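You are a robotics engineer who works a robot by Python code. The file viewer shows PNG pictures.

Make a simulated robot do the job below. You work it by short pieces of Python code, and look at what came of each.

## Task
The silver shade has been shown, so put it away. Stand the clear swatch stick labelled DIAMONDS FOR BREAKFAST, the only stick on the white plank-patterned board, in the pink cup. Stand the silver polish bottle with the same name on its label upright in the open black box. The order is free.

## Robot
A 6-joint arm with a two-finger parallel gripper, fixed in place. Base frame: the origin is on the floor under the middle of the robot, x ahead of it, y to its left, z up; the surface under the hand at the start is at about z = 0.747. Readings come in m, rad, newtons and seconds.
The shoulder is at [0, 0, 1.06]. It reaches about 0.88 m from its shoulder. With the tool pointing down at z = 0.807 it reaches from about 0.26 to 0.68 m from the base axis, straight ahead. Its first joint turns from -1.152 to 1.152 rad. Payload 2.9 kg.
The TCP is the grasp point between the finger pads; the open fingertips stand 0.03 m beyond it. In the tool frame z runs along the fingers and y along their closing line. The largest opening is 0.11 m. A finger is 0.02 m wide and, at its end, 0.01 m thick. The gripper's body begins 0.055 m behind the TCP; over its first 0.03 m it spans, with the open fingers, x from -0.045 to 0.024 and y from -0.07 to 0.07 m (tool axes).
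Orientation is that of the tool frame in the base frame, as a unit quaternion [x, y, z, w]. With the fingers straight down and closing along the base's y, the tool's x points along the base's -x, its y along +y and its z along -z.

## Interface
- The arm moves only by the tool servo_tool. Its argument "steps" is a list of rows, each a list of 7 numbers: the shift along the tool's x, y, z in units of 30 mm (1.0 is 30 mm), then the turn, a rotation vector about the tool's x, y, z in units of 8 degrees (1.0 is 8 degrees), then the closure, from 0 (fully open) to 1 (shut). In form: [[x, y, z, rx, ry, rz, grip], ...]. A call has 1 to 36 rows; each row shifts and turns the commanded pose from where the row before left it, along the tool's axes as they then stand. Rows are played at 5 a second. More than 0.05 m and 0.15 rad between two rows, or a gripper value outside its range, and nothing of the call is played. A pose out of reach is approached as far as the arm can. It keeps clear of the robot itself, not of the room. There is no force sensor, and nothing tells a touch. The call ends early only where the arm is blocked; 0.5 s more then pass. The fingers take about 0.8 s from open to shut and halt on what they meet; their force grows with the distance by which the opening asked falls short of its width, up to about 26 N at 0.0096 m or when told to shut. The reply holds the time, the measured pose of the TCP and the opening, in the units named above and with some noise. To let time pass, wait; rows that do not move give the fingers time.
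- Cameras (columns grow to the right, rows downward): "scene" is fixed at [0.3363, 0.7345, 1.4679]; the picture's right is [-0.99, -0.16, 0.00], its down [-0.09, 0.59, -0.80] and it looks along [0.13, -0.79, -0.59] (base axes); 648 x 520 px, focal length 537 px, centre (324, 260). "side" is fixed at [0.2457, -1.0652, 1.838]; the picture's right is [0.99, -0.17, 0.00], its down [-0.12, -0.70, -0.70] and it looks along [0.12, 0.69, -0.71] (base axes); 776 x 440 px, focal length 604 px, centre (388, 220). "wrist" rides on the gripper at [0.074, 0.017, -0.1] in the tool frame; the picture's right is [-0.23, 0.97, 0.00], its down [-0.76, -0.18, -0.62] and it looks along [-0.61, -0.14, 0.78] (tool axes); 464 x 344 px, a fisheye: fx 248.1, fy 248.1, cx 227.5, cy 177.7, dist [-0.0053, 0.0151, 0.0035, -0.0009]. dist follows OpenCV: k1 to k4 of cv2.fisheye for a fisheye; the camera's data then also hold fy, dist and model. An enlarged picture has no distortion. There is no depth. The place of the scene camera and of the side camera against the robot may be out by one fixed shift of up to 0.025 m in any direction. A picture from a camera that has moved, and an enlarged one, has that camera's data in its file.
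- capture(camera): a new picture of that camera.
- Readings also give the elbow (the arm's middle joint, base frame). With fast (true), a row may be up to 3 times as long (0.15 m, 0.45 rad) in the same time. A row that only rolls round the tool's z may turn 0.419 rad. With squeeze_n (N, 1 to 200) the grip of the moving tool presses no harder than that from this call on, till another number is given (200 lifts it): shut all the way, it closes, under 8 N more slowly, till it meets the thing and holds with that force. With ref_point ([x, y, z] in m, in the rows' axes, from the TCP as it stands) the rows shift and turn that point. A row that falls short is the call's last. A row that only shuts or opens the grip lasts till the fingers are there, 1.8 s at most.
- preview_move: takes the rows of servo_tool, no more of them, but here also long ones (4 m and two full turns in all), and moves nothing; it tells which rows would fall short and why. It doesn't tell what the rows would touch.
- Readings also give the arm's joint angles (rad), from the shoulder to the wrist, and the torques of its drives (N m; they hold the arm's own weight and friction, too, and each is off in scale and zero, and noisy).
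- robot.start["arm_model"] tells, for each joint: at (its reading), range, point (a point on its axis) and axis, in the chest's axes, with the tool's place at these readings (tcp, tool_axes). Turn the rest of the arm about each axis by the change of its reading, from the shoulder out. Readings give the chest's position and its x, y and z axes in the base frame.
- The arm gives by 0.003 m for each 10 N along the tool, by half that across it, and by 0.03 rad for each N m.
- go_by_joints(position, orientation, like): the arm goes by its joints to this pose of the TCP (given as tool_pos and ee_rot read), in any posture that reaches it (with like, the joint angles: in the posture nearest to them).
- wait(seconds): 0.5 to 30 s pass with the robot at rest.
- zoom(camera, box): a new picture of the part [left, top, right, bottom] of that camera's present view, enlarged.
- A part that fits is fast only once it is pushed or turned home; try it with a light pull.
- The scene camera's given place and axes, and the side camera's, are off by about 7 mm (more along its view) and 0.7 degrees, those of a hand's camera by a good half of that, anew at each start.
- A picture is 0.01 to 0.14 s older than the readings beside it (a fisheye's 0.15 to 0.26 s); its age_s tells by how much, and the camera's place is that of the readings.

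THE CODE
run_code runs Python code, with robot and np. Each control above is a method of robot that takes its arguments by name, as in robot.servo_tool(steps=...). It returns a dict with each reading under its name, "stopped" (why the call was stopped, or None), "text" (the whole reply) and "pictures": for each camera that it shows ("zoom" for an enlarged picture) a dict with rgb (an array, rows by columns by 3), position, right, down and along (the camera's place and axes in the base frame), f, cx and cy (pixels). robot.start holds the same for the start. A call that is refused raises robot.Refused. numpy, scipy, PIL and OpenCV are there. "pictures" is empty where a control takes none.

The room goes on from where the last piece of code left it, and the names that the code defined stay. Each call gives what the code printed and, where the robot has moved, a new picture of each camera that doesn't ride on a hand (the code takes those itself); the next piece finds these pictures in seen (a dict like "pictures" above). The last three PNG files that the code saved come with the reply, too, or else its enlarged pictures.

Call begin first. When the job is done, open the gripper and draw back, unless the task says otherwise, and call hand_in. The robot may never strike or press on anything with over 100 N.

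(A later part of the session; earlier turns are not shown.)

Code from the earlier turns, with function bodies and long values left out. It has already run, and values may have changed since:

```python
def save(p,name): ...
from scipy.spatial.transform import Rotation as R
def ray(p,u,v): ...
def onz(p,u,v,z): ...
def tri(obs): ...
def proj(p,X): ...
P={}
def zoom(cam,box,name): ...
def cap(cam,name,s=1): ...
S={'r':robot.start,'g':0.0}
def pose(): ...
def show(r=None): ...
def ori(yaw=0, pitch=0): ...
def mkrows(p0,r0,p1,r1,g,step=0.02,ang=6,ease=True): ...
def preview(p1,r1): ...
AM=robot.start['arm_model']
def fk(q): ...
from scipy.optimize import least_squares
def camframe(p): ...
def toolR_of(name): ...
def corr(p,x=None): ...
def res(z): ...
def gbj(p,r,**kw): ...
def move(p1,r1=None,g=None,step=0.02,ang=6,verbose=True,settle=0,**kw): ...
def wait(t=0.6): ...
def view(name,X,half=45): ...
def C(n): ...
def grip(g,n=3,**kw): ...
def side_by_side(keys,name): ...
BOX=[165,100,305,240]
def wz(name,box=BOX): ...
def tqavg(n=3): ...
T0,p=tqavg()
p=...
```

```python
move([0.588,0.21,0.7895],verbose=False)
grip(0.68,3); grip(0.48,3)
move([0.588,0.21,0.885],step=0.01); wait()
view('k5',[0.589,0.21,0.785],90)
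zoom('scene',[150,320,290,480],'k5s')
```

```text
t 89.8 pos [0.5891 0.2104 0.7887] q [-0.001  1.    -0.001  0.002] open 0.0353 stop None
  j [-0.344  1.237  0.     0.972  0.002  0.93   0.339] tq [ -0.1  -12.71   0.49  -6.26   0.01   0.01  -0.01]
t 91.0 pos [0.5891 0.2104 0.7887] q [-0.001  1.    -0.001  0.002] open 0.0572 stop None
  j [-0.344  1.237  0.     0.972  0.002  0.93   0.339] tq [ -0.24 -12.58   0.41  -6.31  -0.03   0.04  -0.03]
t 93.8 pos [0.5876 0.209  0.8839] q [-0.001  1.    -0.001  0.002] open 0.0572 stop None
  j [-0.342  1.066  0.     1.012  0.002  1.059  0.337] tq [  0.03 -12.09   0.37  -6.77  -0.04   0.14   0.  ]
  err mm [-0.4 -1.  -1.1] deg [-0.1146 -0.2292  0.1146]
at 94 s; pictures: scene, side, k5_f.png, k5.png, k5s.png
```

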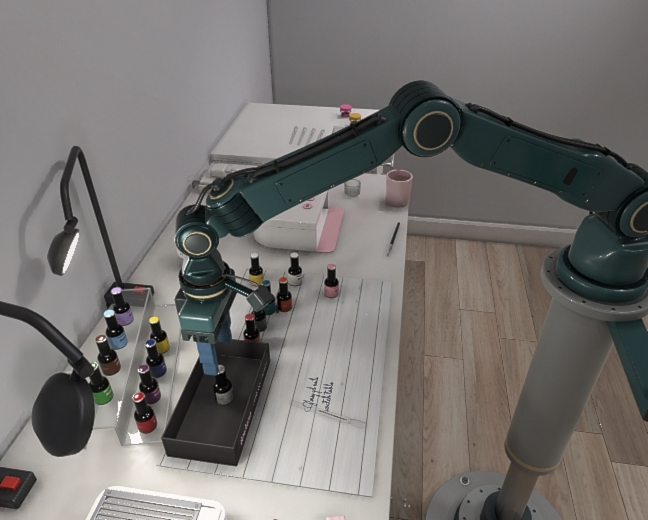

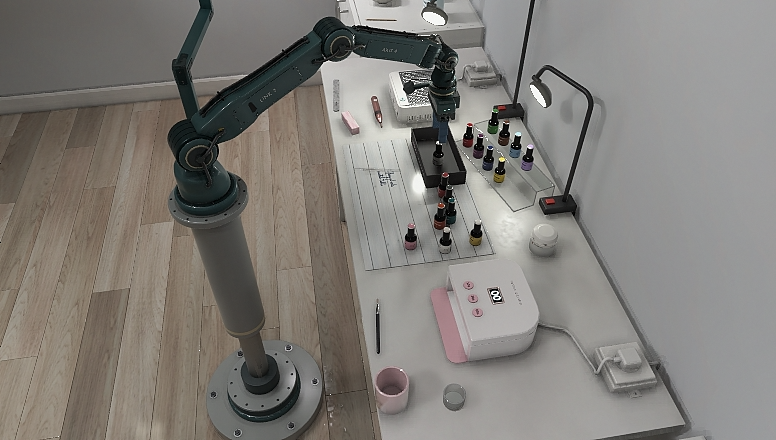

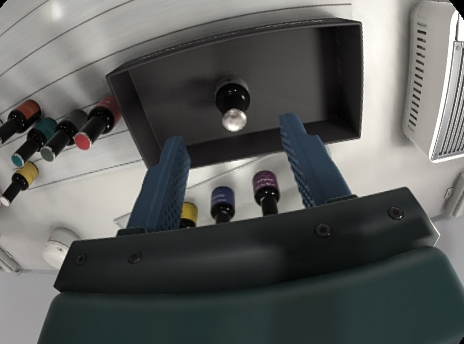

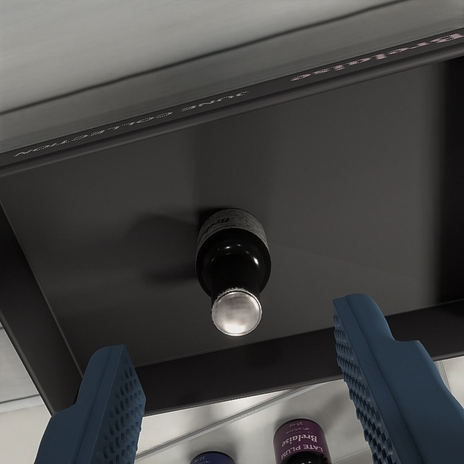

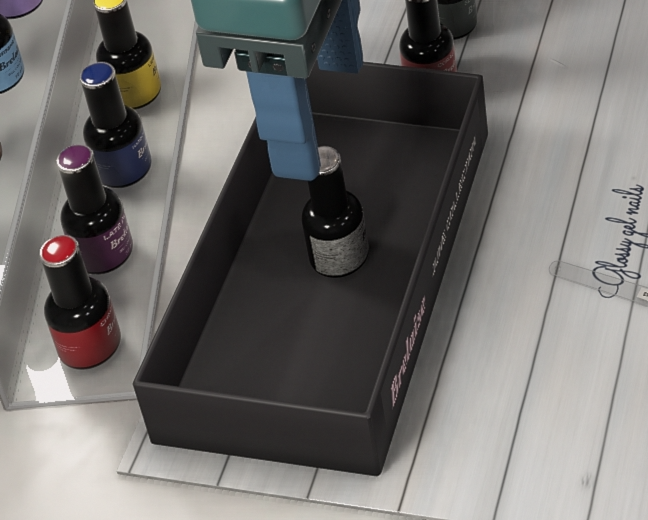

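```python
move([0.588,0.21,0.91],step=0.015,verbose=False)
move([0.44,0.207,0.90],ori(-12,0),verbose=False)
move([0.425,0.21,0.83],ori(-12,0)); wait()
view('t0',[0.41,0.213,0.75],105)
move([0.415,0.213,0.83],ori(78,0),ang=8); wait()
view('t1',[0.415,0.213,0.75],100)
view('t1a',[0.375,0.222,0.75],40)
for k in ['t0','t1','t1a']: save(P[k],k+'.png')
```

```text
t 99.1 pos [0.4257 0.2108 0.8312] q [ 0.104  0.995  0.    -0.001] open 0.0572 stop None
  j [-0.463  0.831  0.     1.775  0.002  0.538  0.67 ] tq [ 0.84 -9.44  0.48 -4.12 -0.05 -0.13 -0.06]
  err mm [0.7 0.8 1.2] deg [0.012  0.1139 0.0659]
t 103.0 pos [0.415  0.2135 0.8295] q [-0.629  0.777  0.    -0.001] open 0.0572 stop None
  j [-0.475  0.822  0.     1.81   0.     0.511 -0.887] tq [  0.79 -10.11   0.35  -3.79   0.    -0.09  -0.06]
  err mm [ 0.   0.5 -0.5] deg [-0.0721  0.0891 -0.018 ]
at 104 s; pictures: scene, side, t0.png, t1.png, t1a.png
```

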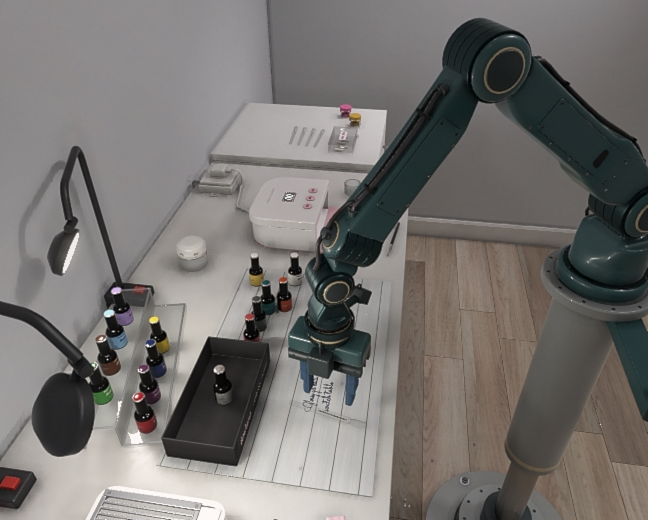

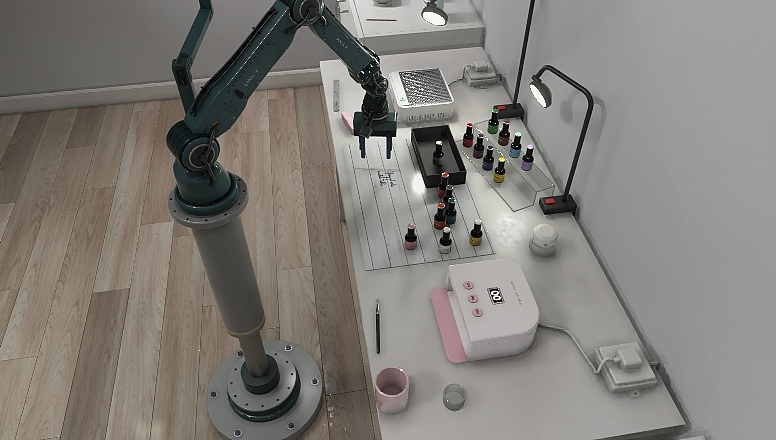

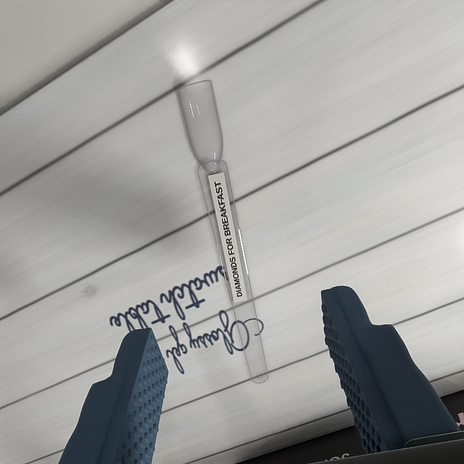

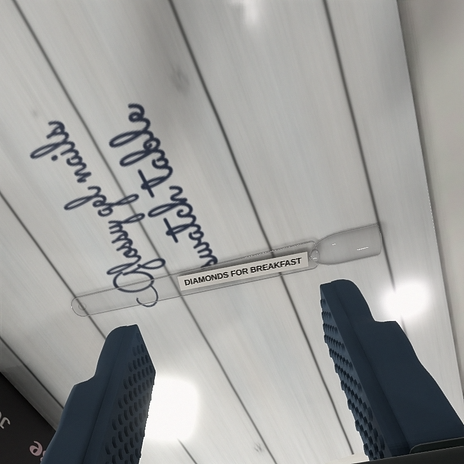

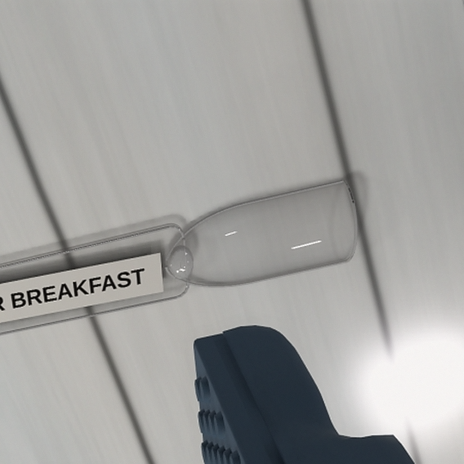

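```python
t0,t1,t1a=C('t0'),C('t1'),C('t1a')
for n,a_,b_ in [('tip -y',(177,86),(377,224)),('tip +y',(211,80),(381,251)),('neck bead',(212,167),(314,257)),('handle end',(261,383),(72,307)),('label c1',(208,174),(307,251)),('label c2',(224,172),(308,265)),('label c3',(233,304),(179,277)),('label c4',(246,302),(181,290))]:
    print(n,tri([(t0,*a_),(t1,*b_)]))
print('board letter', tri([(t0,111,323),(t1,130,106)]), 'knot',tri([(t0,90,290),(t1,179,80)]))
preview([0.403,0.18,0.805],ori(78,38))
move([0.403,0.18,0.83],ori(78,38),ang=6,verbose=False)
move([0.403,0.18,0.805],ori(78,38),g=0.0); wait()
view('t2',[0.415,0.213,0.75],115)
view('t2a',[0.378,0.221,0.75],45)
view('t2b',[0.455,0.204,0.75],45)
for k in ['t2','t2a','t2b']: save(P[k],k+'.png')
```

```text
tip -y (array([0.3538, 0.2183, 0.7519]), [0.0007250326520278853, 0.000725032652027973])
tip +y (array([0.3561, 0.2294, 0.7532]), [0.0005019168601237755, 0.0005019168601238536])
neck bead (array([0.3805, 0.2187, 0.7563]), [0.0006025336219515131, 0.0006025336219516299])
handle end (array([0.4824, 0.1969, 0.7542]), [0.00023488498930833193, 0.00023488498930822793])
label c1 (array([0.3822, 0.216 , 0.7543]), [0.0005869017527481244, 0.0005869017527481799])
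label c2 (array([0.3839, 0.2218, 0.7543]), [0.00031212108041076735, 0.00031212108041083923])
label c3 (array([0.4331, 0.203 , 0.758 ]), [0.00021251854166533905, 0.00021251854166530403])
label c4 (array([0.4352, 0.2086, 0.7571]), [0.00029171036329982044, 0.00029171036329986874])
board letter (array([0.4205, 0.1448, 0.7526]), [0.0009142234054341479, 0.0009142234054342669]) knot (array([0.4025, 0.1454, 0.7517]), [0.0007431174685380727, 0.0007431174685379495])
every row is in reach
t 106.9 pos [0.4044 0.179  0.8031] q [-0.594  0.735  0.207  0.254] open 0.11 stop None
  j [-0.056  0.932  0.     2.077 -0.642 -0.056 -1.279] tq [ 0.63 -8.82  0.18 -1.76 -1.59 -0.34 -0.05]
  err mm [ 1.4 -1.  -1.9] deg [ 0.2705  0.091  -0.0622]
at 107 s; pictures: scene, side, t2.png, t2a.png, t2b.png
```

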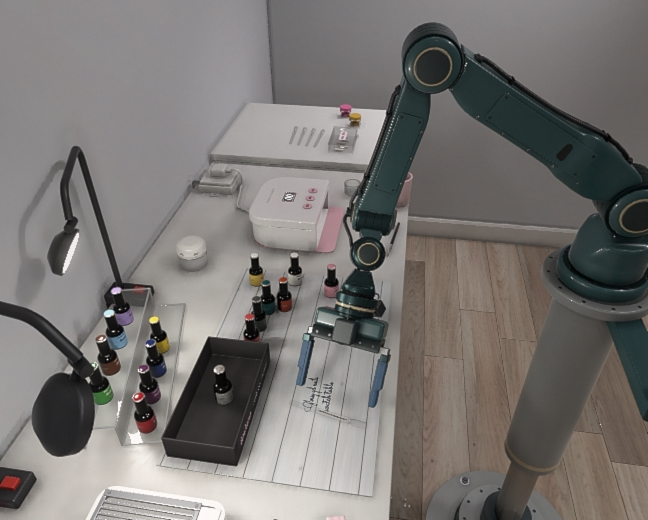

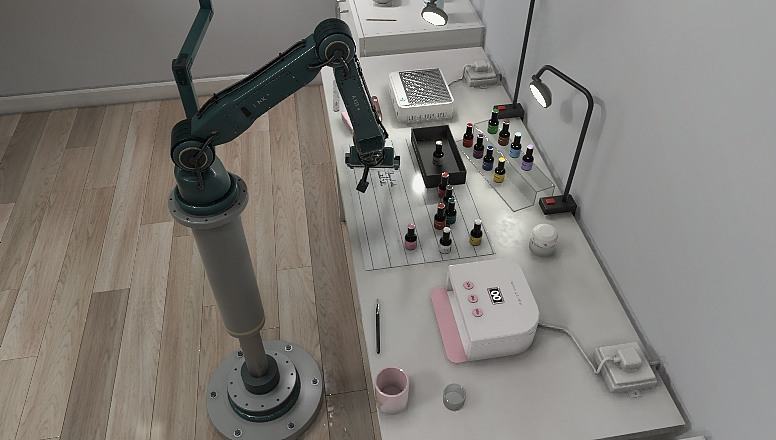

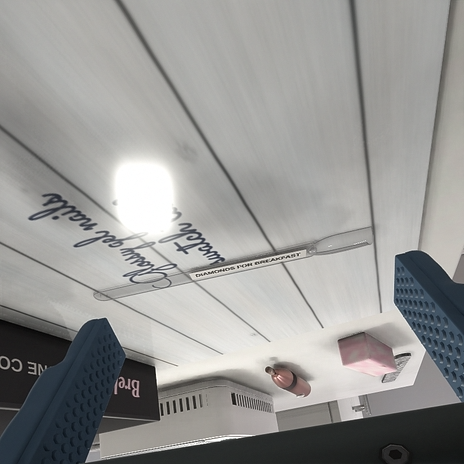

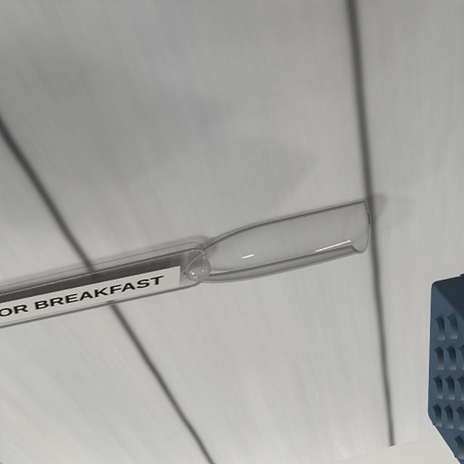

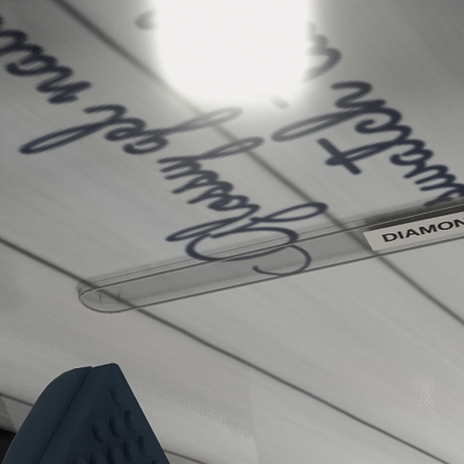

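```python
move([0.403,0.18,0.90],ori(78,38),verbose=False)
move([0.42,0.12,0.95],ori(0,0),ang=8)
lim=np.array(AM['range']); idx=[0,1,3,4,5,6]
def ik(p,r,q0):
    def f(x):
        q=np.zeros(7);q[idx]=x
        pp,rr,_=fk(q); return np.r_[(pp-p),0.2*(rr*r.inv()).as_rotvec()]
    x0=np.clip(np.array(q0)[idx],lim[idx,0]+1e-3,lim[idx,1]-1e-3)
    s=least_squares(f,x0,bounds=(lim[idx,0],lim[idx,1]))
    q=np.zeros(7);q[idx]=s.x
    return q,np.linalg.norm(s.fun)
def hori(az,el,roll=0):
    # tool z pointing at azimuth az, el degrees below horizontal, tool x up (camera on top)
    a,e=np.radians([az,el])
    z=np.array([np.cos(a)*np.cos(e),np.sin(a)*np.cos(e),-np.sin(e)])
    x=np.array([np.cos(a)*np.sin(e),np.sin(a)*np.sin(e),np.cos(e)])
    return R.from_matrix(np.array([x,np.cross(z,x),z]).T)*R.from_euler('z',roll,degrees=True)
cup=np.array([0.337,-0.476,0.833])
for el in (0,15):
  for az in (-110,-95,-85,-75,-65,-55,-45,-35,-25,-15,0):
    r=hori(az,el); out=[]
    for zz in (0.85,0.96):
        p=np.array([cup[0],cup[1],zz])-r.apply([0,0,0.029])
        best=min([ik(p,r,[0.95,1.1,0,1.9,s5,-1.3,s7]) for s7 in(-2.6,2.6) for s5 in(-.4,.4)],key=lambda t:t[1])
        out.append(best)
    print(el,az,*[(np.round(q,2),round(e,4)) for q,e in out])
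```

```text
t 112.3 pos [0.4199 0.121  0.9492] q [0.001 1.    0.001 0.   ] open 0.11 stop None
  j [-0.279  0.518  0.     1.897  0.     0.728  0.278] tq [ 0.33 -8.71  0.53 -5.69  0.06  0.17 -0.04]
  err mm [-0.1  1.  -0.8] deg [ 0.1146  0.     -0.1146]
0 -110 (array([ 0.44,  1.39,  0.  ,  1.39,  1.47, -0.08, -1.93]), np.float64(0.0147)) (array([ 0.44,  1.12,  0.  ,  1.57,  1.47, -0.08, -2.03]), np.float64(0.013))
0 -95 (array([ 0.47,  1.36,  0.  ,  1.64,  1.47, -0.37, -1.75]), np.float64(0.0088)) (array([ 0.47,  1.09,  0.  ,  1.81,  1.47, -0.37, -1.84]), np.float64(0.0015))
0 -85 (array([ 0.51,  1.33,  0.  ,  1.77,  1.47, -0.58, -1.67]), np.float64(0.0136)) (array([ 0.51,  1.06,  0.  ,  1.95,  1.47, -0.59, -1.74]), np.float64(0.0023))
0 -75 (array([ 0.9 ,  1.34,  0.  ,  1.88, -1.38, -1.99,  1.78]), np.float64(0.0)) (array([ 0.58,  1.03,  0.  ,  2.05,  1.47, -0.84, -1.69]), np.float64(0.0062))
0 -65 (array([ 0.98,  1.28,  0.  ,  1.98, -0.95, -1.76,  2.2 ]), np.float64(0.0)) (array([ 1.01,  1.03,  0.  ,  2.13, -1.41, -1.7 ,  1.73]), np.float64(0.0))
0 -55 (array([ 0.96,  1.21,  0.  ,  2.03, -0.14, -1.66,  3.  ]), np.float64(0.0034)) (array([ 0.97,  0.89,  0.  ,  2.19, -0.14, -1.5 ,  3.  ]), np.float64(0.0007))
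0 -45 (array([ 0.93,  1.27,  0.  ,  1.99,  0.91, -1.75, -2.24]), np.float64(0.0)) (array([ 0.9 ,  1.03,  0.  ,  2.13,  1.39, -1.68, -1.76]), np.float64(0.0))
0 -35 (array([ 1.  ,  1.34,  0.  ,  1.89,  1.36, -1.97, -1.79]), np.float64(0.0)) (array([ 0.99,  1.07,  0.  ,  2.07,  1.47, -1.94, -1.67]), np.float64(0.0086))
0 -25 (array([ 1.01,  1.35,  0.  ,  1.86,  1.47, -2.01, -1.69]), np.float64(0.0291)) (array([ 1.01,  1.09,  0.  ,  2.04,  1.47, -2.01, -1.66]), np.float64(0.0314))
0 -15 (array([ 0.99,  1.35,  0.  ,  1.84,  1.47, -2.01, -1.69]), np.float64(0.0632)) (array([ 0.99,  1.09,  0.  ,  2.03,  1.47, -2.01, -1.65]), np.float64(0.0645))
0 0 (array([ 0.97,  1.36,  0.  ,  1.82,  1.47, -2.01, -1.68]), np.float64(0.1142)) (array([ 0.97,  1.1 ,  0.  ,  2.  ,  1.47, -2.01, -1.63]), np.float64(0.1151))
15 -110 (array([ 0.46,  1.25,  0.  ,  1.49,  1.29,  0.  , -1.98]), np.float64(0.0)) (array([ 0.46,  1.  ,  0.  ,  1.6 ,  1.29,  0.05, -2.12]), np.float64(0.0))
15 -95 (array([ 0.49,  1.18,  0.  ,  1.76,  1.22, -0.33, -1.89]), np.float64(0.0)) (array([ 0.49,  0.9 ,  0.  ,  1.86,  1.17, -0.26, -2.06]), np.float64(0.0))
15 -85 (array([ 0.54,  1.16,  0.  ,  1.89,  1.19, -0.57, -1.86]), np.float64(0.0)) (array([ 0.54,  0.85,  0.  ,  2.  ,  1.09, -0.49, -2.07]), np.float64(0.0))
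15 -75 (array([ 0.61,  1.14,  0.  ,  1.99,  1.17, -0.82, -1.88]), np.float64(0.0)) (array([ 0.62,  0.81,  0.  ,  2.1 ,  0.97, -0.73, -2.16]), np.float64(0.0))
15 -65 (array([ 0.7 ,  1.12,  0.  ,  2.05,  1.06, -1.09, -2.02]), np.float64(0.0)) (array([ 0.74,  0.76,  0.  ,  2.17,  0.71, -0.96, -2.43]), np.float64(0.0))
15 -55 (array([ 0.93,  1.04,  0.  ,  2.1 ,  0.14, -1.3 , -3.  ]), np.float64(0.0007)) (array([ 0.91,  0.72,  0.  ,  2.2 ,  0.14, -1.09, -3.  ]), np.float64(0.0043))
15 -45 (array([ 1.12,  1.06,  0.  ,  2.07, -0.73, -1.17,  2.35]), np.float64(0.0146)) (array([ 1.12,  0.74,  0.  ,  2.18, -0.55, -0.99,  2.57]), np.float64(0.0074))
15 -35 (array([ 0.95,  1.28,  0.  ,  2.02,  1.47, -1.85, -1.73]), np.float64(0.0354)) (array([ 1.12,  0.73,  0.  ,  2.15, -0.57, -0.88,  2.52]), np.float64(0.0353))
15 -25 (array([ 1.01,  1.3 ,  0.  ,  1.98,  1.47, -2.01, -1.75]), np.float64(0.0511)) (array([ 1.12,  0.72,  0.  ,  2.1 , -0.6 , -0.76,  2.47]), np.float64(0.0621))
15 -15 (array([ 0.99,  1.3 ,  0.  ,  1.97,  1.47, -2.01, -1.77]), np.float64(0.076)) (array([ 0.99,  1.06,  0.  ,  2.13,  1.47, -2.01, -1.72]), np.float64(0.0872))
15 0 (array([ 0.97,  1.31,  0.  ,  1.96,  1.47, -2.01, -1.81]), np.float64(0.1216)) (array([ 1.12,  0.72,  0.  ,  1.93, -0.66, -0.36,  2.33]), np.float64(0.1218))
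at 112 s; pictures: scene, side
```

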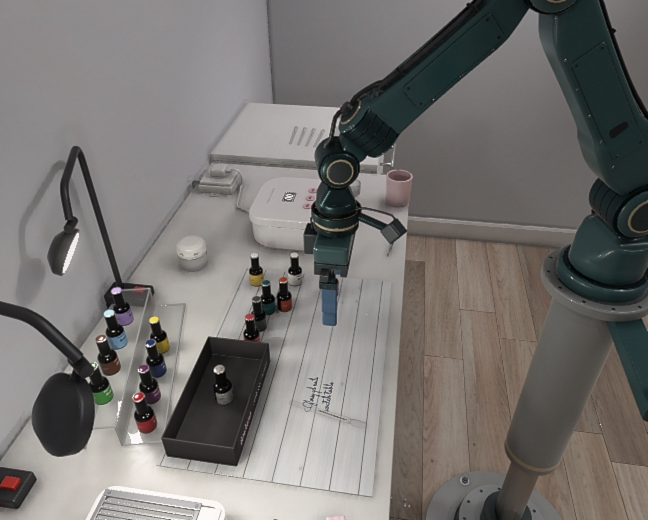

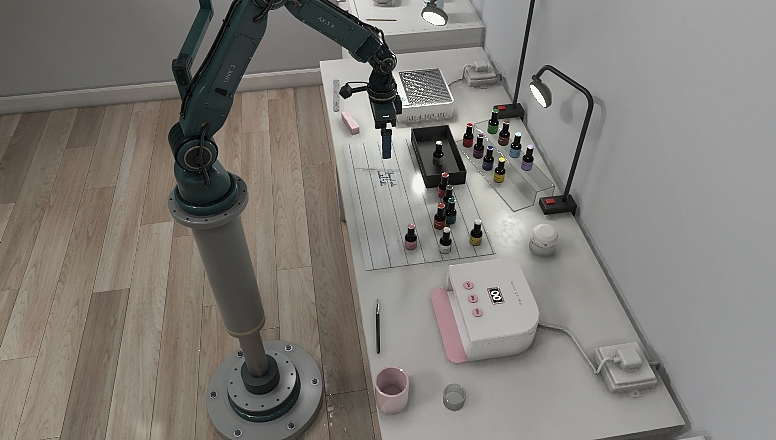

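```python
move([0.42,-0.2,0.96],ori(-25,0),step=0.03,verbose=False)
move([0.34,-0.47,0.94],ori(-55,0),step=0.03); wait()
view('c0',cup-[0,0,0.02],80)
move([0.337,-0.46,0.94],ori(25,0),ang=8); wait()
view('c1',cup-[0,0,0.02],80)
for k in ['c0','c1']: save(P[k],k+'.png')
```

```text
t 118.1 pos [ 0.3407 -0.4704  0.9364] q [0.46  0.888 0.001 0.   ] open 0.11 stop None
  j [0.944 0.866 0.    1.25  0.002 1.026 0.012] tq [ -0.03 -11.17   0.48  -6.64   0.11  -0.08  -0.08]
  err mm [ 0.7 -0.4 -3.6] deg [ 0.1016 -0.0529  0.2301]
t 121.6 pos [ 0.3393 -0.4606  0.9392] q [-0.217  0.976  0.     0.001] open 0.11 stop None
  j [ 0.939  0.836  0.     1.306 -0.003  1.    -1.374] tq [ -0.11 -11.15   0.26  -6.13  -0.08   0.03  -0.09]
  err mm [ 2.3 -0.6 -0.8] deg [ 0.0248 -0.1119  0.07  ]
at 122 s; pictures: scene, side, c1_f.png, c0.png, c1.png
```

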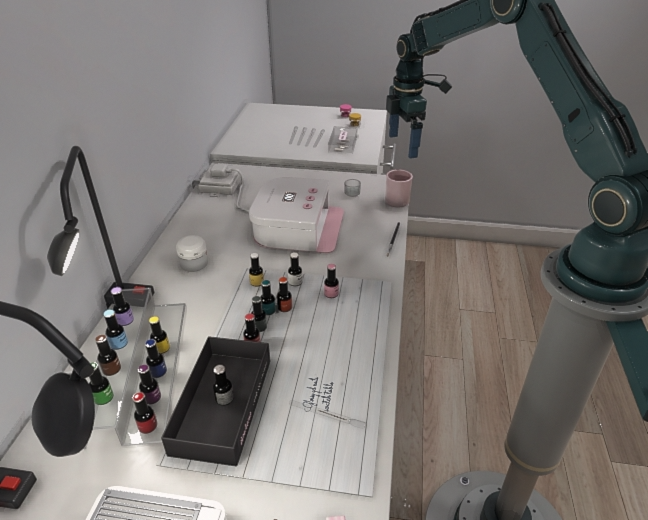

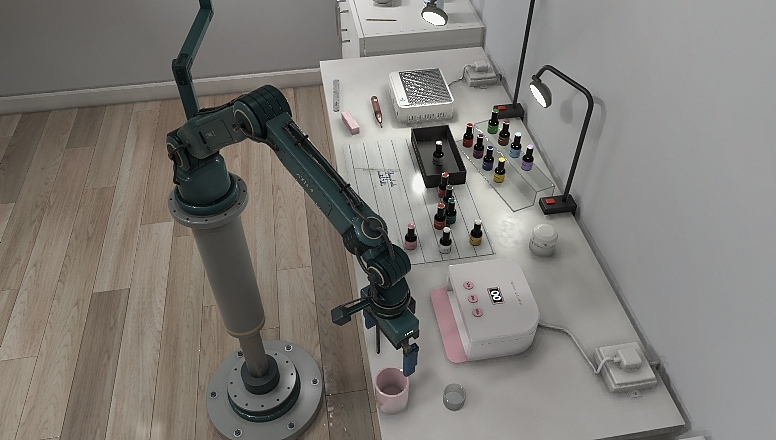

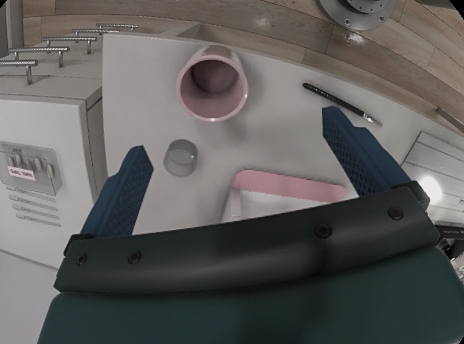

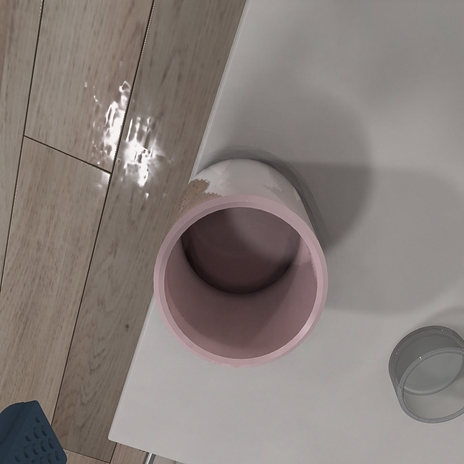

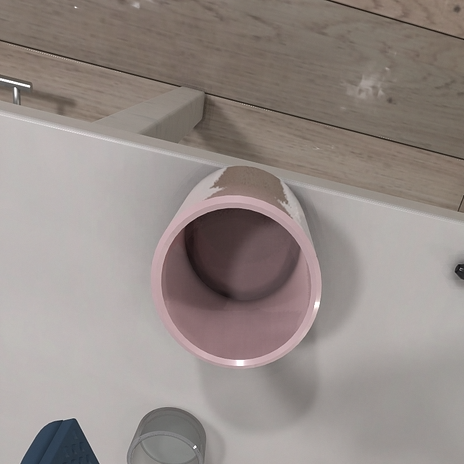

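```python
c0,c1=C('c0'),C('c1')
def fitc(pts,x0,fixr=None):
    def f(x):
        return [np.linalg.norm(onz(p,u,v,x[2])[:2]-x[:2])-x[3] for p,u,v in pts]
    s=least_squares(f,x0,x_scale=0.001); return s.x,np.round(s.fun*1000,1)
print('outer',fitc([(c0,153,282),(c0,328,280),(c0,240,196),(c0,240,367),(c1,150,280),(c1,322,285),(c1,236,195),(c1,236,368)],[.337,-.476,.83,.03]))
print('inner',fitc([(c0,164,282),(c0,317,282),(c0,240,207),(c0,240,359),(c1,161,282),(c1,311,285),(c1,236,208),(c1,236,360)],[.337,-.476,.83,.03]))
print('floor',fitc([(c0,181,238),(c0,300,240),(c0,240,296),(c1,185,240),(c1,300,248),(c1,243,302)],[.337,-.476,.76,.03]))
print('glass',tri([(c0,440,386),(c1,166,458)]))
move([0.35,-0.40,0.99],ori(105,0),ang=8,verbose=False)
print(np.degrees((ori(105,-75).inv()*hori(-75,15)).magnitude()))
preview([0.33,-0.45,0.98],hori(-75,15))
```

```text
outer (array([ 0.3398, -0.4782,  0.8243,  0.0329]), array([-0.1,  0.5, -0.6,  0.1, -0.1,  0.4,  0.2, -0.5]))
inner (array([ 0.3399, -0.4781,  0.8246,  0.029 ]), array([-0.2,  0.2, -0.1,  0.4, -0.3,  0.1,  0.2, -0.3]))
floor (array([ 0.3401, -0.4778,  0.7588,  0.0278]), array([ 0. ,  0.4,  0.4, -0.4, -0. , -0.5]))
glass (array([ 0.4606, -0.5011,  0.7774]), [0.0016235650405519108, 0.0016235650405519242])
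1.1900545917936406e-14
every row is in reach
at 125 s; pictures: scene, side
```

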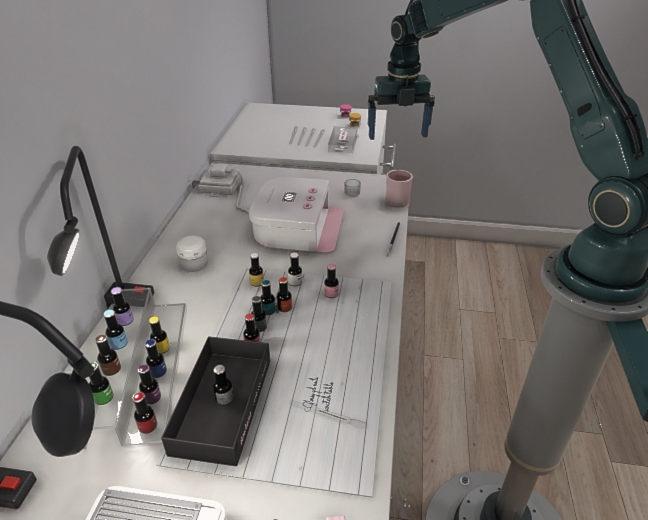

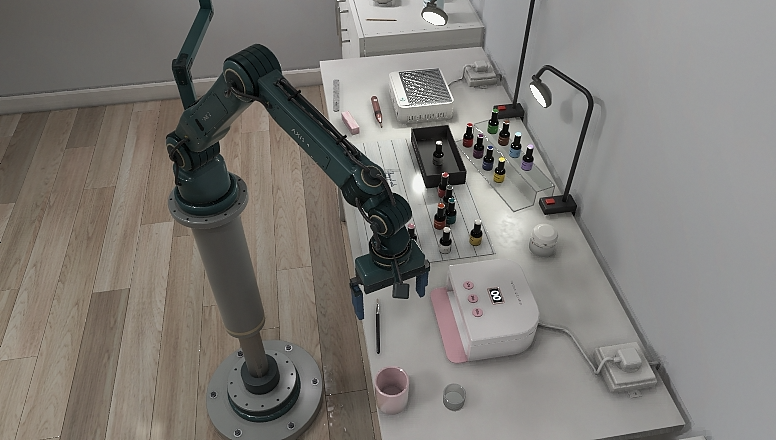

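```python
cup=np.array([0.340,-0.478,0.825])
H=hori(-75,15)
move([0.334,-0.455,0.98],H,g=0.8,ang=6)
move([0.334,-0.455,0.885],H,step=0.012); wait(); show()
view('c2',cup,110)
zoom('side',[310,270,450,420],'c2s')
zoom('scene',[340,110,480,240],'c2c')
for k in ['c2','c2s','c2c']: save(P[k],k+'.png')
```

```text
t 128.8 pos [ 0.3346 -0.4548  0.9787] q [ 0.63  -0.481  0.485  0.37 ] open 0.0221 stop None
  j [ 0.63   0.782  0.     2.082  0.927 -0.716 -2.222] tq [-0.57 -9.24  0.08 -3.36  1.9  -1.01  0.03]
  err mm [ 0.6  0.2 -1.3] deg [-0.1537 -0.0636  0.2934]
t 131.2 pos [ 0.3353 -0.4535  0.8818] q [ 0.63  -0.481  0.485  0.37 ] open 0.0221 stop None
  j [ 0.614  1.068  0.     2.     1.101 -0.81  -1.97 ] tq [ 0.32 -9.89  0.52 -2.73  2.11 -0.71  0.04]
  err mm [ 1.3  1.5 -3.2] deg [-0.1537 -0.0636  0.2934]
t 131.8 pos [ 0.3352 -0.4536  0.8821] q [ 0.63  -0.481  0.485  0.37 ] open 0.0221 stop None
  j [ 0.614  1.068  0.     2.     1.101 -0.81  -1.972] tq [ -0.26 -10.09   0.5   -2.02   1.91  -0.58   0.02]
at 132 s; pictures: scene, side, c2.png, c2s.png, c2c.png
```

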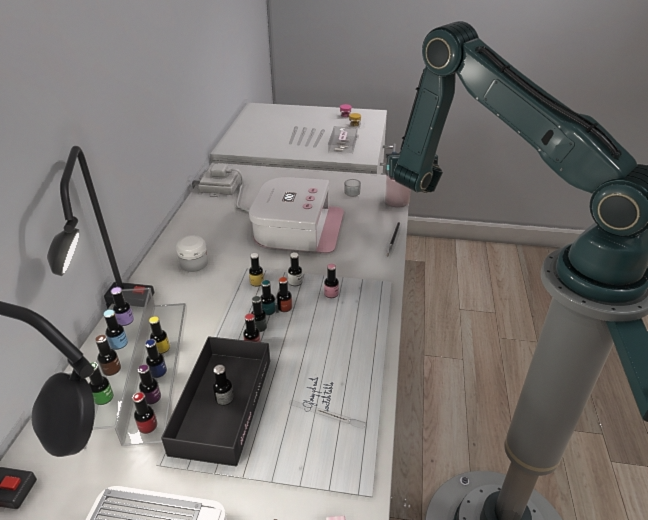

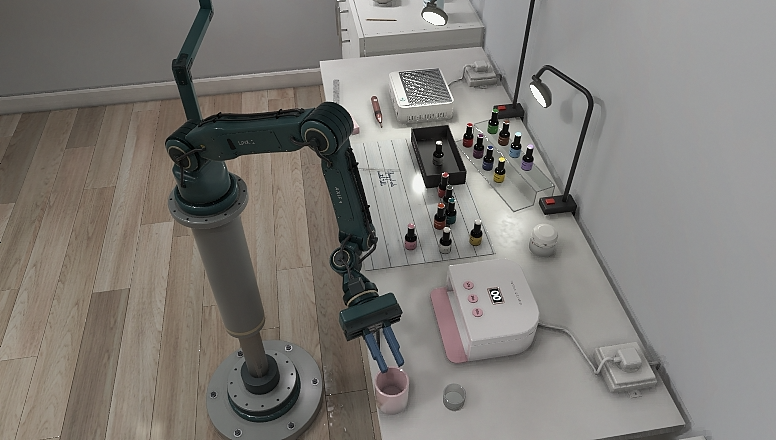

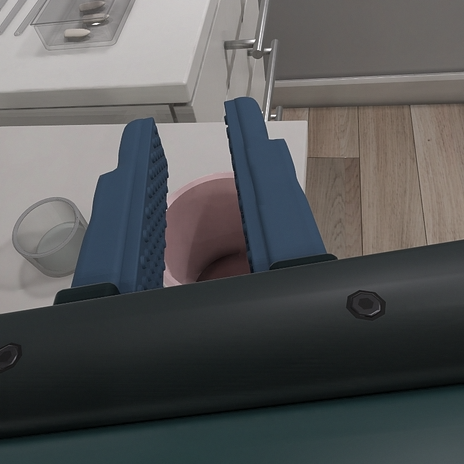

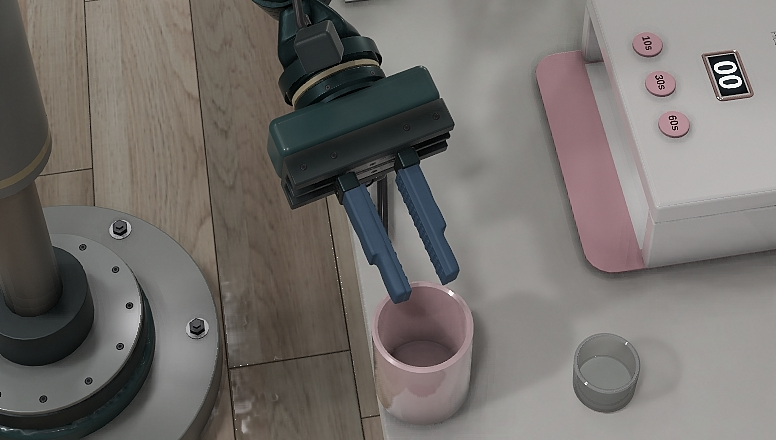

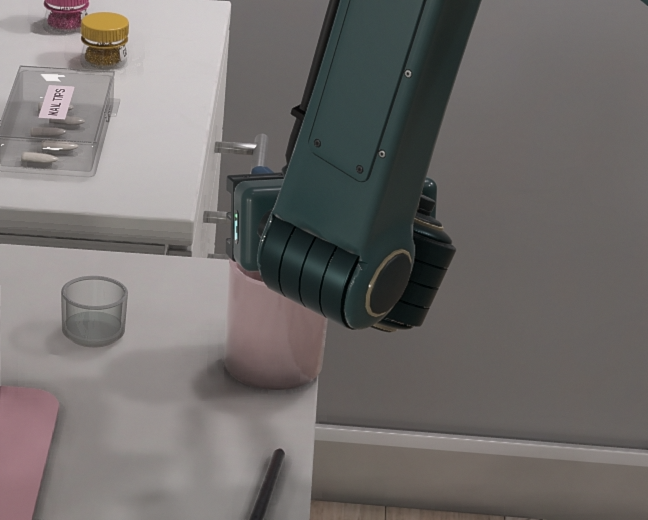

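```python
move([0.334,-0.455,0.98],H,step=0.02,verbose=False)
move([0.35,-0.40,0.99],ori(105,0),ang=7,verbose=False)
move([0.40,0.0,0.97],ori(20,0),step=0.03,ang=7,verbose=False)
E=np.array([0.4824,0.1969]); dvec=np.array([0.1019,-0.0218]); dvec/=np.linalg.norm(dvec)
G=E-0.091*dvec; RG=ori(-12.08,0); print(G)
move([G[0],G[1],0.90],RG,g=0.72,step=0.03,verbose=False)
move([G[0],G[1],0.797],RG,step=0.012); wait(1); show()
z=view('p0',[G[0]+0.005,G[1],0.752],85)
```

```text
[0.3934 0.2159]
t 145.3 pos [0.3929 0.2151 0.7956] q [ 0.101  0.995 -0.001 -0.001] open 0.0311 stop None
  j [-0.503  0.873  0.     1.869  0.     0.403  0.709] tq [ 0.22 -9.71  0.5  -3.18 -0.09 -0.08 -0.06]
  err mm [-0.5136 -0.8373 -1.4   ] deg [-0.1019  0.126   0.4878]
t 146.3 pos [0.3928 0.2151 0.7959] q [ 0.101  0.995 -0.001 -0.001] open 0.0311 stop None
  j [-0.503  0.871  0.     1.869  0.     0.403  0.709] tq [-0.13 -9.49  0.27 -3.44 -0.04  0.    0.05]
at 146 s; pictures: scene, side, p0_f.png, p0.png
```

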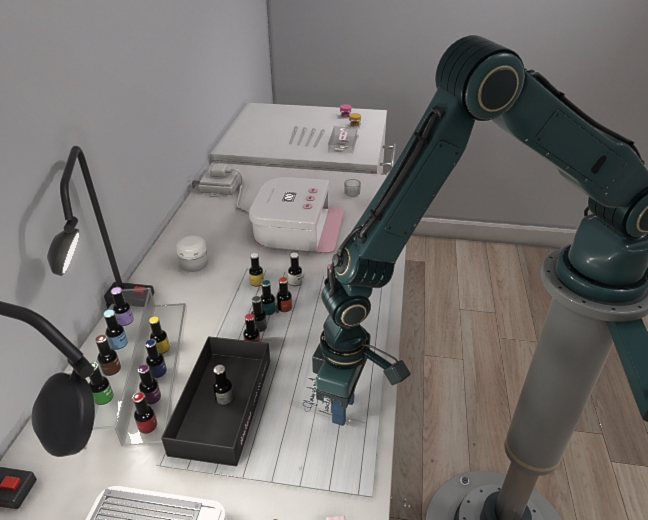

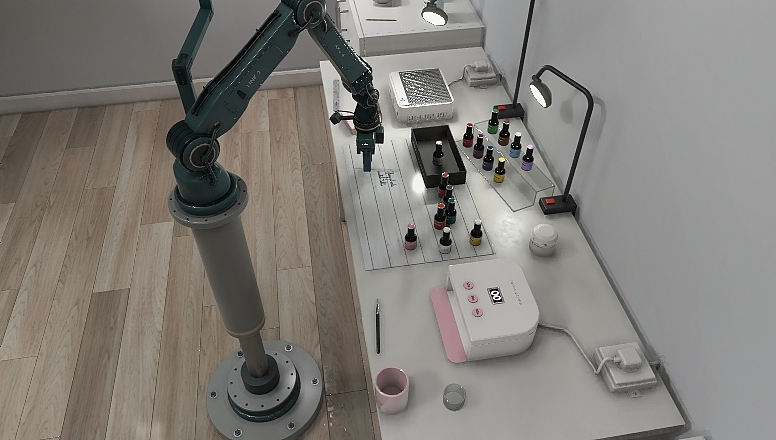

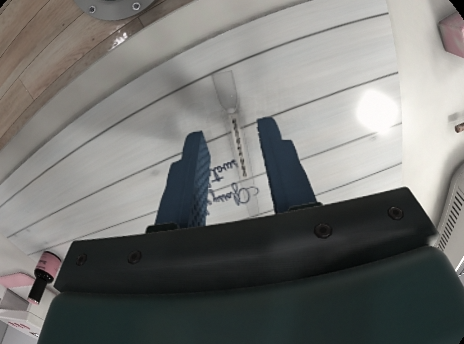

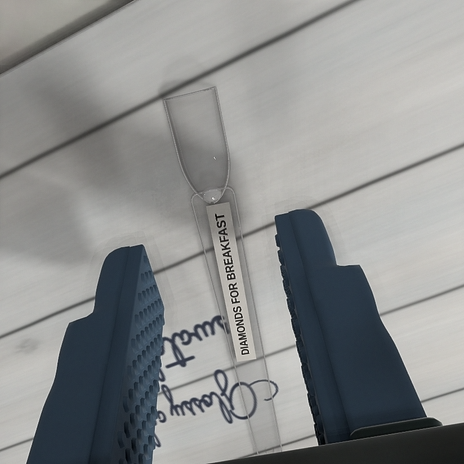

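```python
z=C('p0'); t,rr=P['p0']['tp']
for n,uv in [('L neck',(192,205)),('R neck',(236,200)),('L far',(256,452)),('R far',(281,448)),('bead',(212,196)),('lab1',(206,206)),('lab2',(229,202)),('lab3',(236,362)),('lab4',(255,358))]:
    X=onz(z,*uv,0.7525); print(n,X,rr.inv().apply(X-t)*1000)
move([G[0],G[1],0.787],step=0.004,verbose=False)
T0,p=tqavg(); print(p,T0)
for zz in np.arange(0.785,0.7745,-0.001):
    move([G[0],G[1],zz],verbose=False)
    T,p=tqavg(2); print(round(zz,4),p,T-T0,S['r']['opening'])
    if T[1]-T0[1]>0.8 and T[3]-T0[3]>0.4: break
show(); wz('p1',[175,70,295,190])
zoom('scene',[315,395,375,445],'p1s')
```

```text
L neck [0.3807 0.2134 0.7525] [11.4733 -4.0577 43.4296]
R neck [0.3842 0.2244 0.7525] [10.2246  7.5042 43.402 ]
L far [0.4768 0.1941 0.7525] [-86.5918  -3.5975  43.2533]
R far [0.4786 0.2031 0.7525] [-86.5848   5.5956  43.2331]
bead [0.3806 0.2192 0.7525] [12.7157  1.6066 43.4194]
lab1 [0.3824 0.2166 0.7525] [10.3697 -0.5248 43.4199]
lab2 [0.3839 0.2225 0.7525] [10.0952  5.6073 43.4059]
lab3 [0.4347 0.2036 0.7525] [-43.4338  -2.7661  43.3286]
lab4 [0.4357 0.2097 0.7525] [-43.2061   3.4358  43.3154]
[0.3942 0.2168 0.7869] [-0.0433 -9.8167  0.46   -3.35   -0.0433  0.03   -0.0033]
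0.785 [0.3934 0.2166 0.785 ] [-0.0767  0.0117 -0.155   0.14   -0.0067 -0.005   0.0083] 0.0311
0.784 [0.3937 0.2162 0.7851] [-0.1167  0.2517 -0.195   0.18    0.0033  0.01   -0.0017] 0.0311
0.783 [0.3927 0.2166 0.7826] [-0.0717  0.1417  0.03   -0.08   -0.0017  0.      0.0133] 0.0311
0.782 [0.3925 0.2158 0.7821] [-0.0917  0.0067 -0.295   0.23    0.0033  0.01    0.0133] 0.0311
0.781 [0.393  0.2168 0.781 ] [-0.2267 -0.0133 -0.095   0.13   -0.0067 -0.02    0.0083] 0.0311
0.78 [0.3935 0.2164 0.7802] [ 0.0683  0.1467 -0.05    0.17    0.0283  0.015  -0.0067] 0.0311
0.779 [0.3935 0.2164 0.78  ] [-0.0267  0.7617 -0.245   0.39    0.0283 -0.12   -0.0017] 0.031
0.778 [0.3935 0.2164 0.78  ] [ 0.0983  1.5367 -0.125   0.455   0.0083 -0.3    -0.0067] 0.031
t 160.8 pos [0.3935 0.2164 0.78  ] q [ 0.101  0.995  0.    -0.001] open 0.031 stop None
  j [-0.503  0.913  0.     1.855  0.     0.375  0.707] tq [ 0.02 -8.16  0.42 -3.04 -0.04 -0.27 -0.01]
at 161 s; pictures: scene, side, p1.png, p1s.png
```

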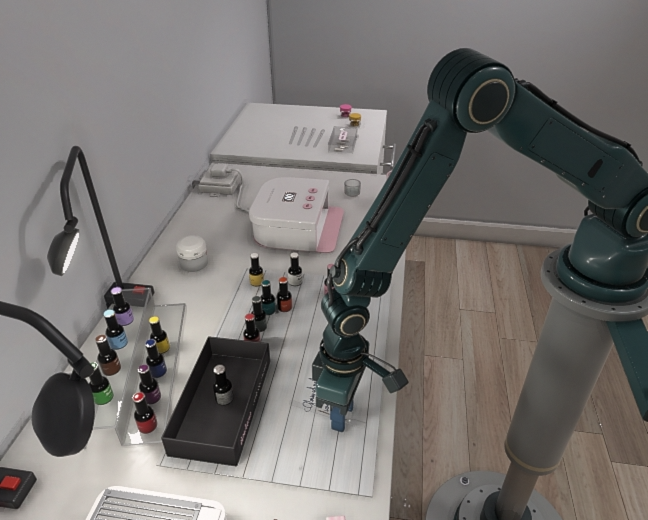

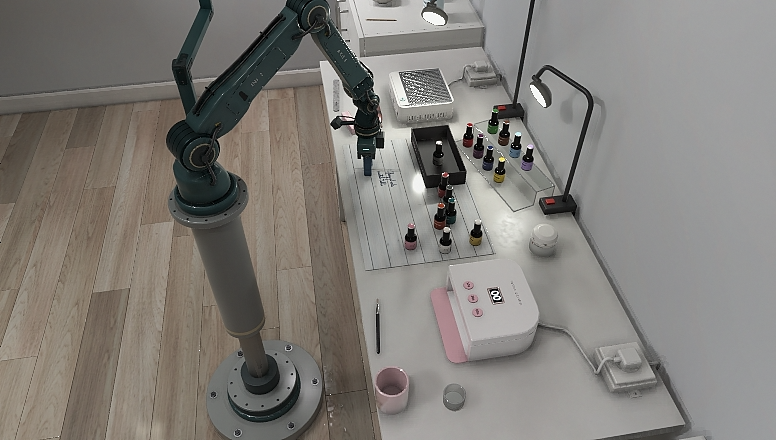

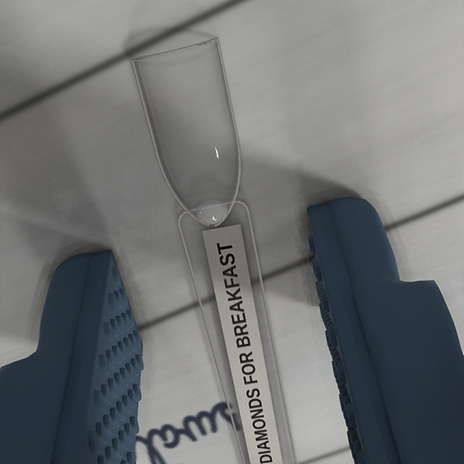

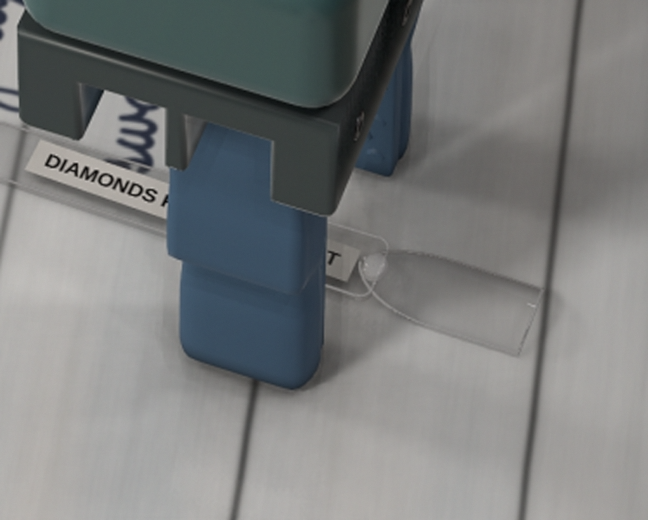

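```python
move([G[0],G[1]+0.0003,0.7797],verbose=False); print(tqavg(2))
grip(0.85,3,squeeze_n=10); print(tqavg(2))
wz('p2',[175,70,295,190])
grip(1.0,5,squeeze_n=10); print(tqavg(2)); show()
wz('p3',[175,70,295,190])
side_by_side(['p2','p3'],'cmp')
```

```text
(array([-0.025, -9.575,  0.365, -3.38 , -0.05 , -0.025, -0.005]), array([0.3935, 0.2164, 0.78  ]))
t 164.7 pos [0.3935 0.2165 0.78  ] q [ 0.104  0.995 -0.001 -0.002] open 0.018 stop None
  j [-0.503  0.913  0.     1.855  0.     0.377  0.71 ] tq [-0.21 -9.68  0.45 -3.12 -0.01  0.04  0.01]
(array([-0.085, -9.705,  0.33 , -3.175, -0.055,  0.015,  0.   ]), array([0.3935, 0.2165, 0.78  ]))
t 167.2 pos [0.3935 0.2165 0.78  ] q [ 0.104  0.995 -0.001 -0.002] open 0.0107 stop None
  j [-0.503  0.913  0.     1.855  0.     0.377  0.71 ] tq [-0.05 -9.92  0.69 -3.37 -0.04  0.03 -0.02]
(array([ 0.025, -9.745,  0.39 , -3.24 , -0.045, -0.005,  0.03 ]), array([0.3935, 0.2165, 0.7801]))
t 168.2 pos [0.3935 0.2165 0.7801] q [ 0.104  0.995 -0.001 -0.002] open 0.0107 stop None
  j [-0.503  0.913  0.     1.855  0.     0.377  0.71 ] tq [ 0.09 -9.73  0.44 -3.27 -0.04 -0.02  0.03]
at 168 s; pictures: scene, side, p2.png, p3.png, cmp.png
```

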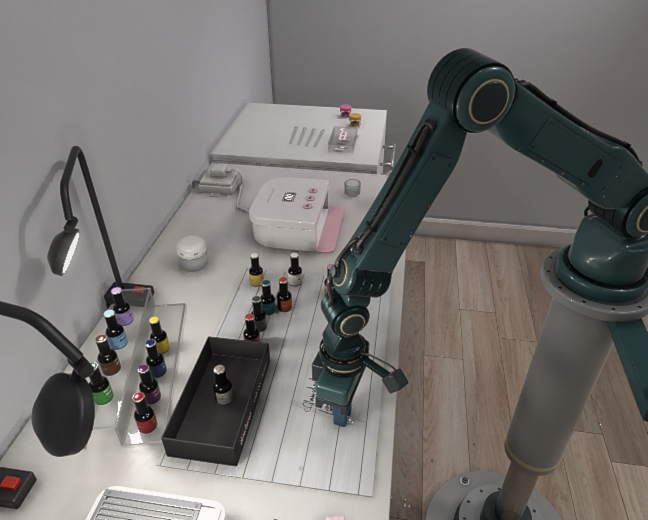

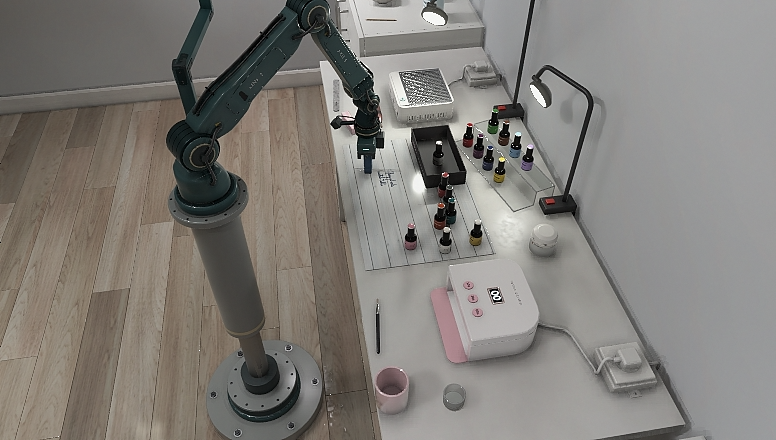

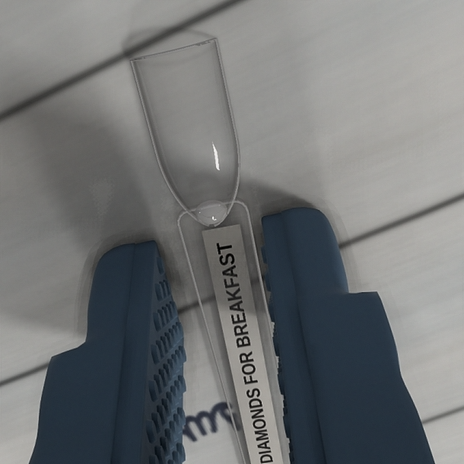

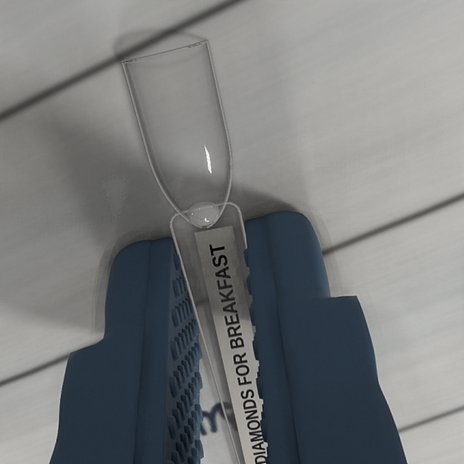

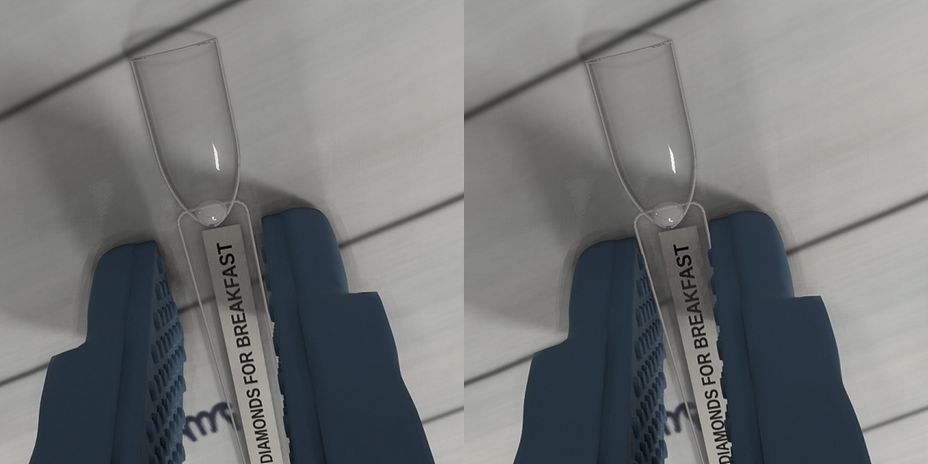

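```python
B2=[150,60,330,240]
wz('q0',B2)
move([G[0],G[1],0.785],step=0.0015); wait(1); wz('q1',B2)
if S['r']['opening']>0.009:
    move([G[0],G[1],0.805],step=0.004); wait(2); show()
wz('q2',B2)
zoom('scene',[280,375,380,455],'q2s')
side_by_side(['q0','q1','q2'],'cmp')
```

```text
t 169.5 pos [0.3938 0.2166 0.7838] q [ 0.104  0.995  0.    -0.001] open 0.0107 stop None
  j [-0.503  0.902  0.     1.857  0.     0.384  0.71 ] tq [ -0.02 -10.     0.3   -3.05  -0.04   0.18  -0.03]
  err mm [ 0.3864  0.6627 -1.2   ] deg [0.0121 0.1139 0.1459]
t 172.3 pos [0.393  0.2157 0.8058] q [ 0.104  0.995 -0.001 -0.002] open 0.0107 stop None
  j [-0.503  0.852  0.     1.871  0.     0.421  0.71 ] tq [-0.24 -9.8   0.47 -3.09 -0.04  0.14 -0.03]
  err mm [-0.4136 -0.2373  0.8   ] deg [-0.0898  0.2399  0.1459]
t 174.3 pos [0.3931 0.2157 0.8058] q [ 0.104  0.995 -0.001 -0.002] open 0.0107 stop None
  j [-0.503  0.852  0.     1.871  0.     0.421  0.71 ] tq [-0.07 -9.66  0.49 -3.57 -0.06  0.06 -0.01]
at 174 s; pictures: scene, side, q2.png, q2s.png, cmp.png
```

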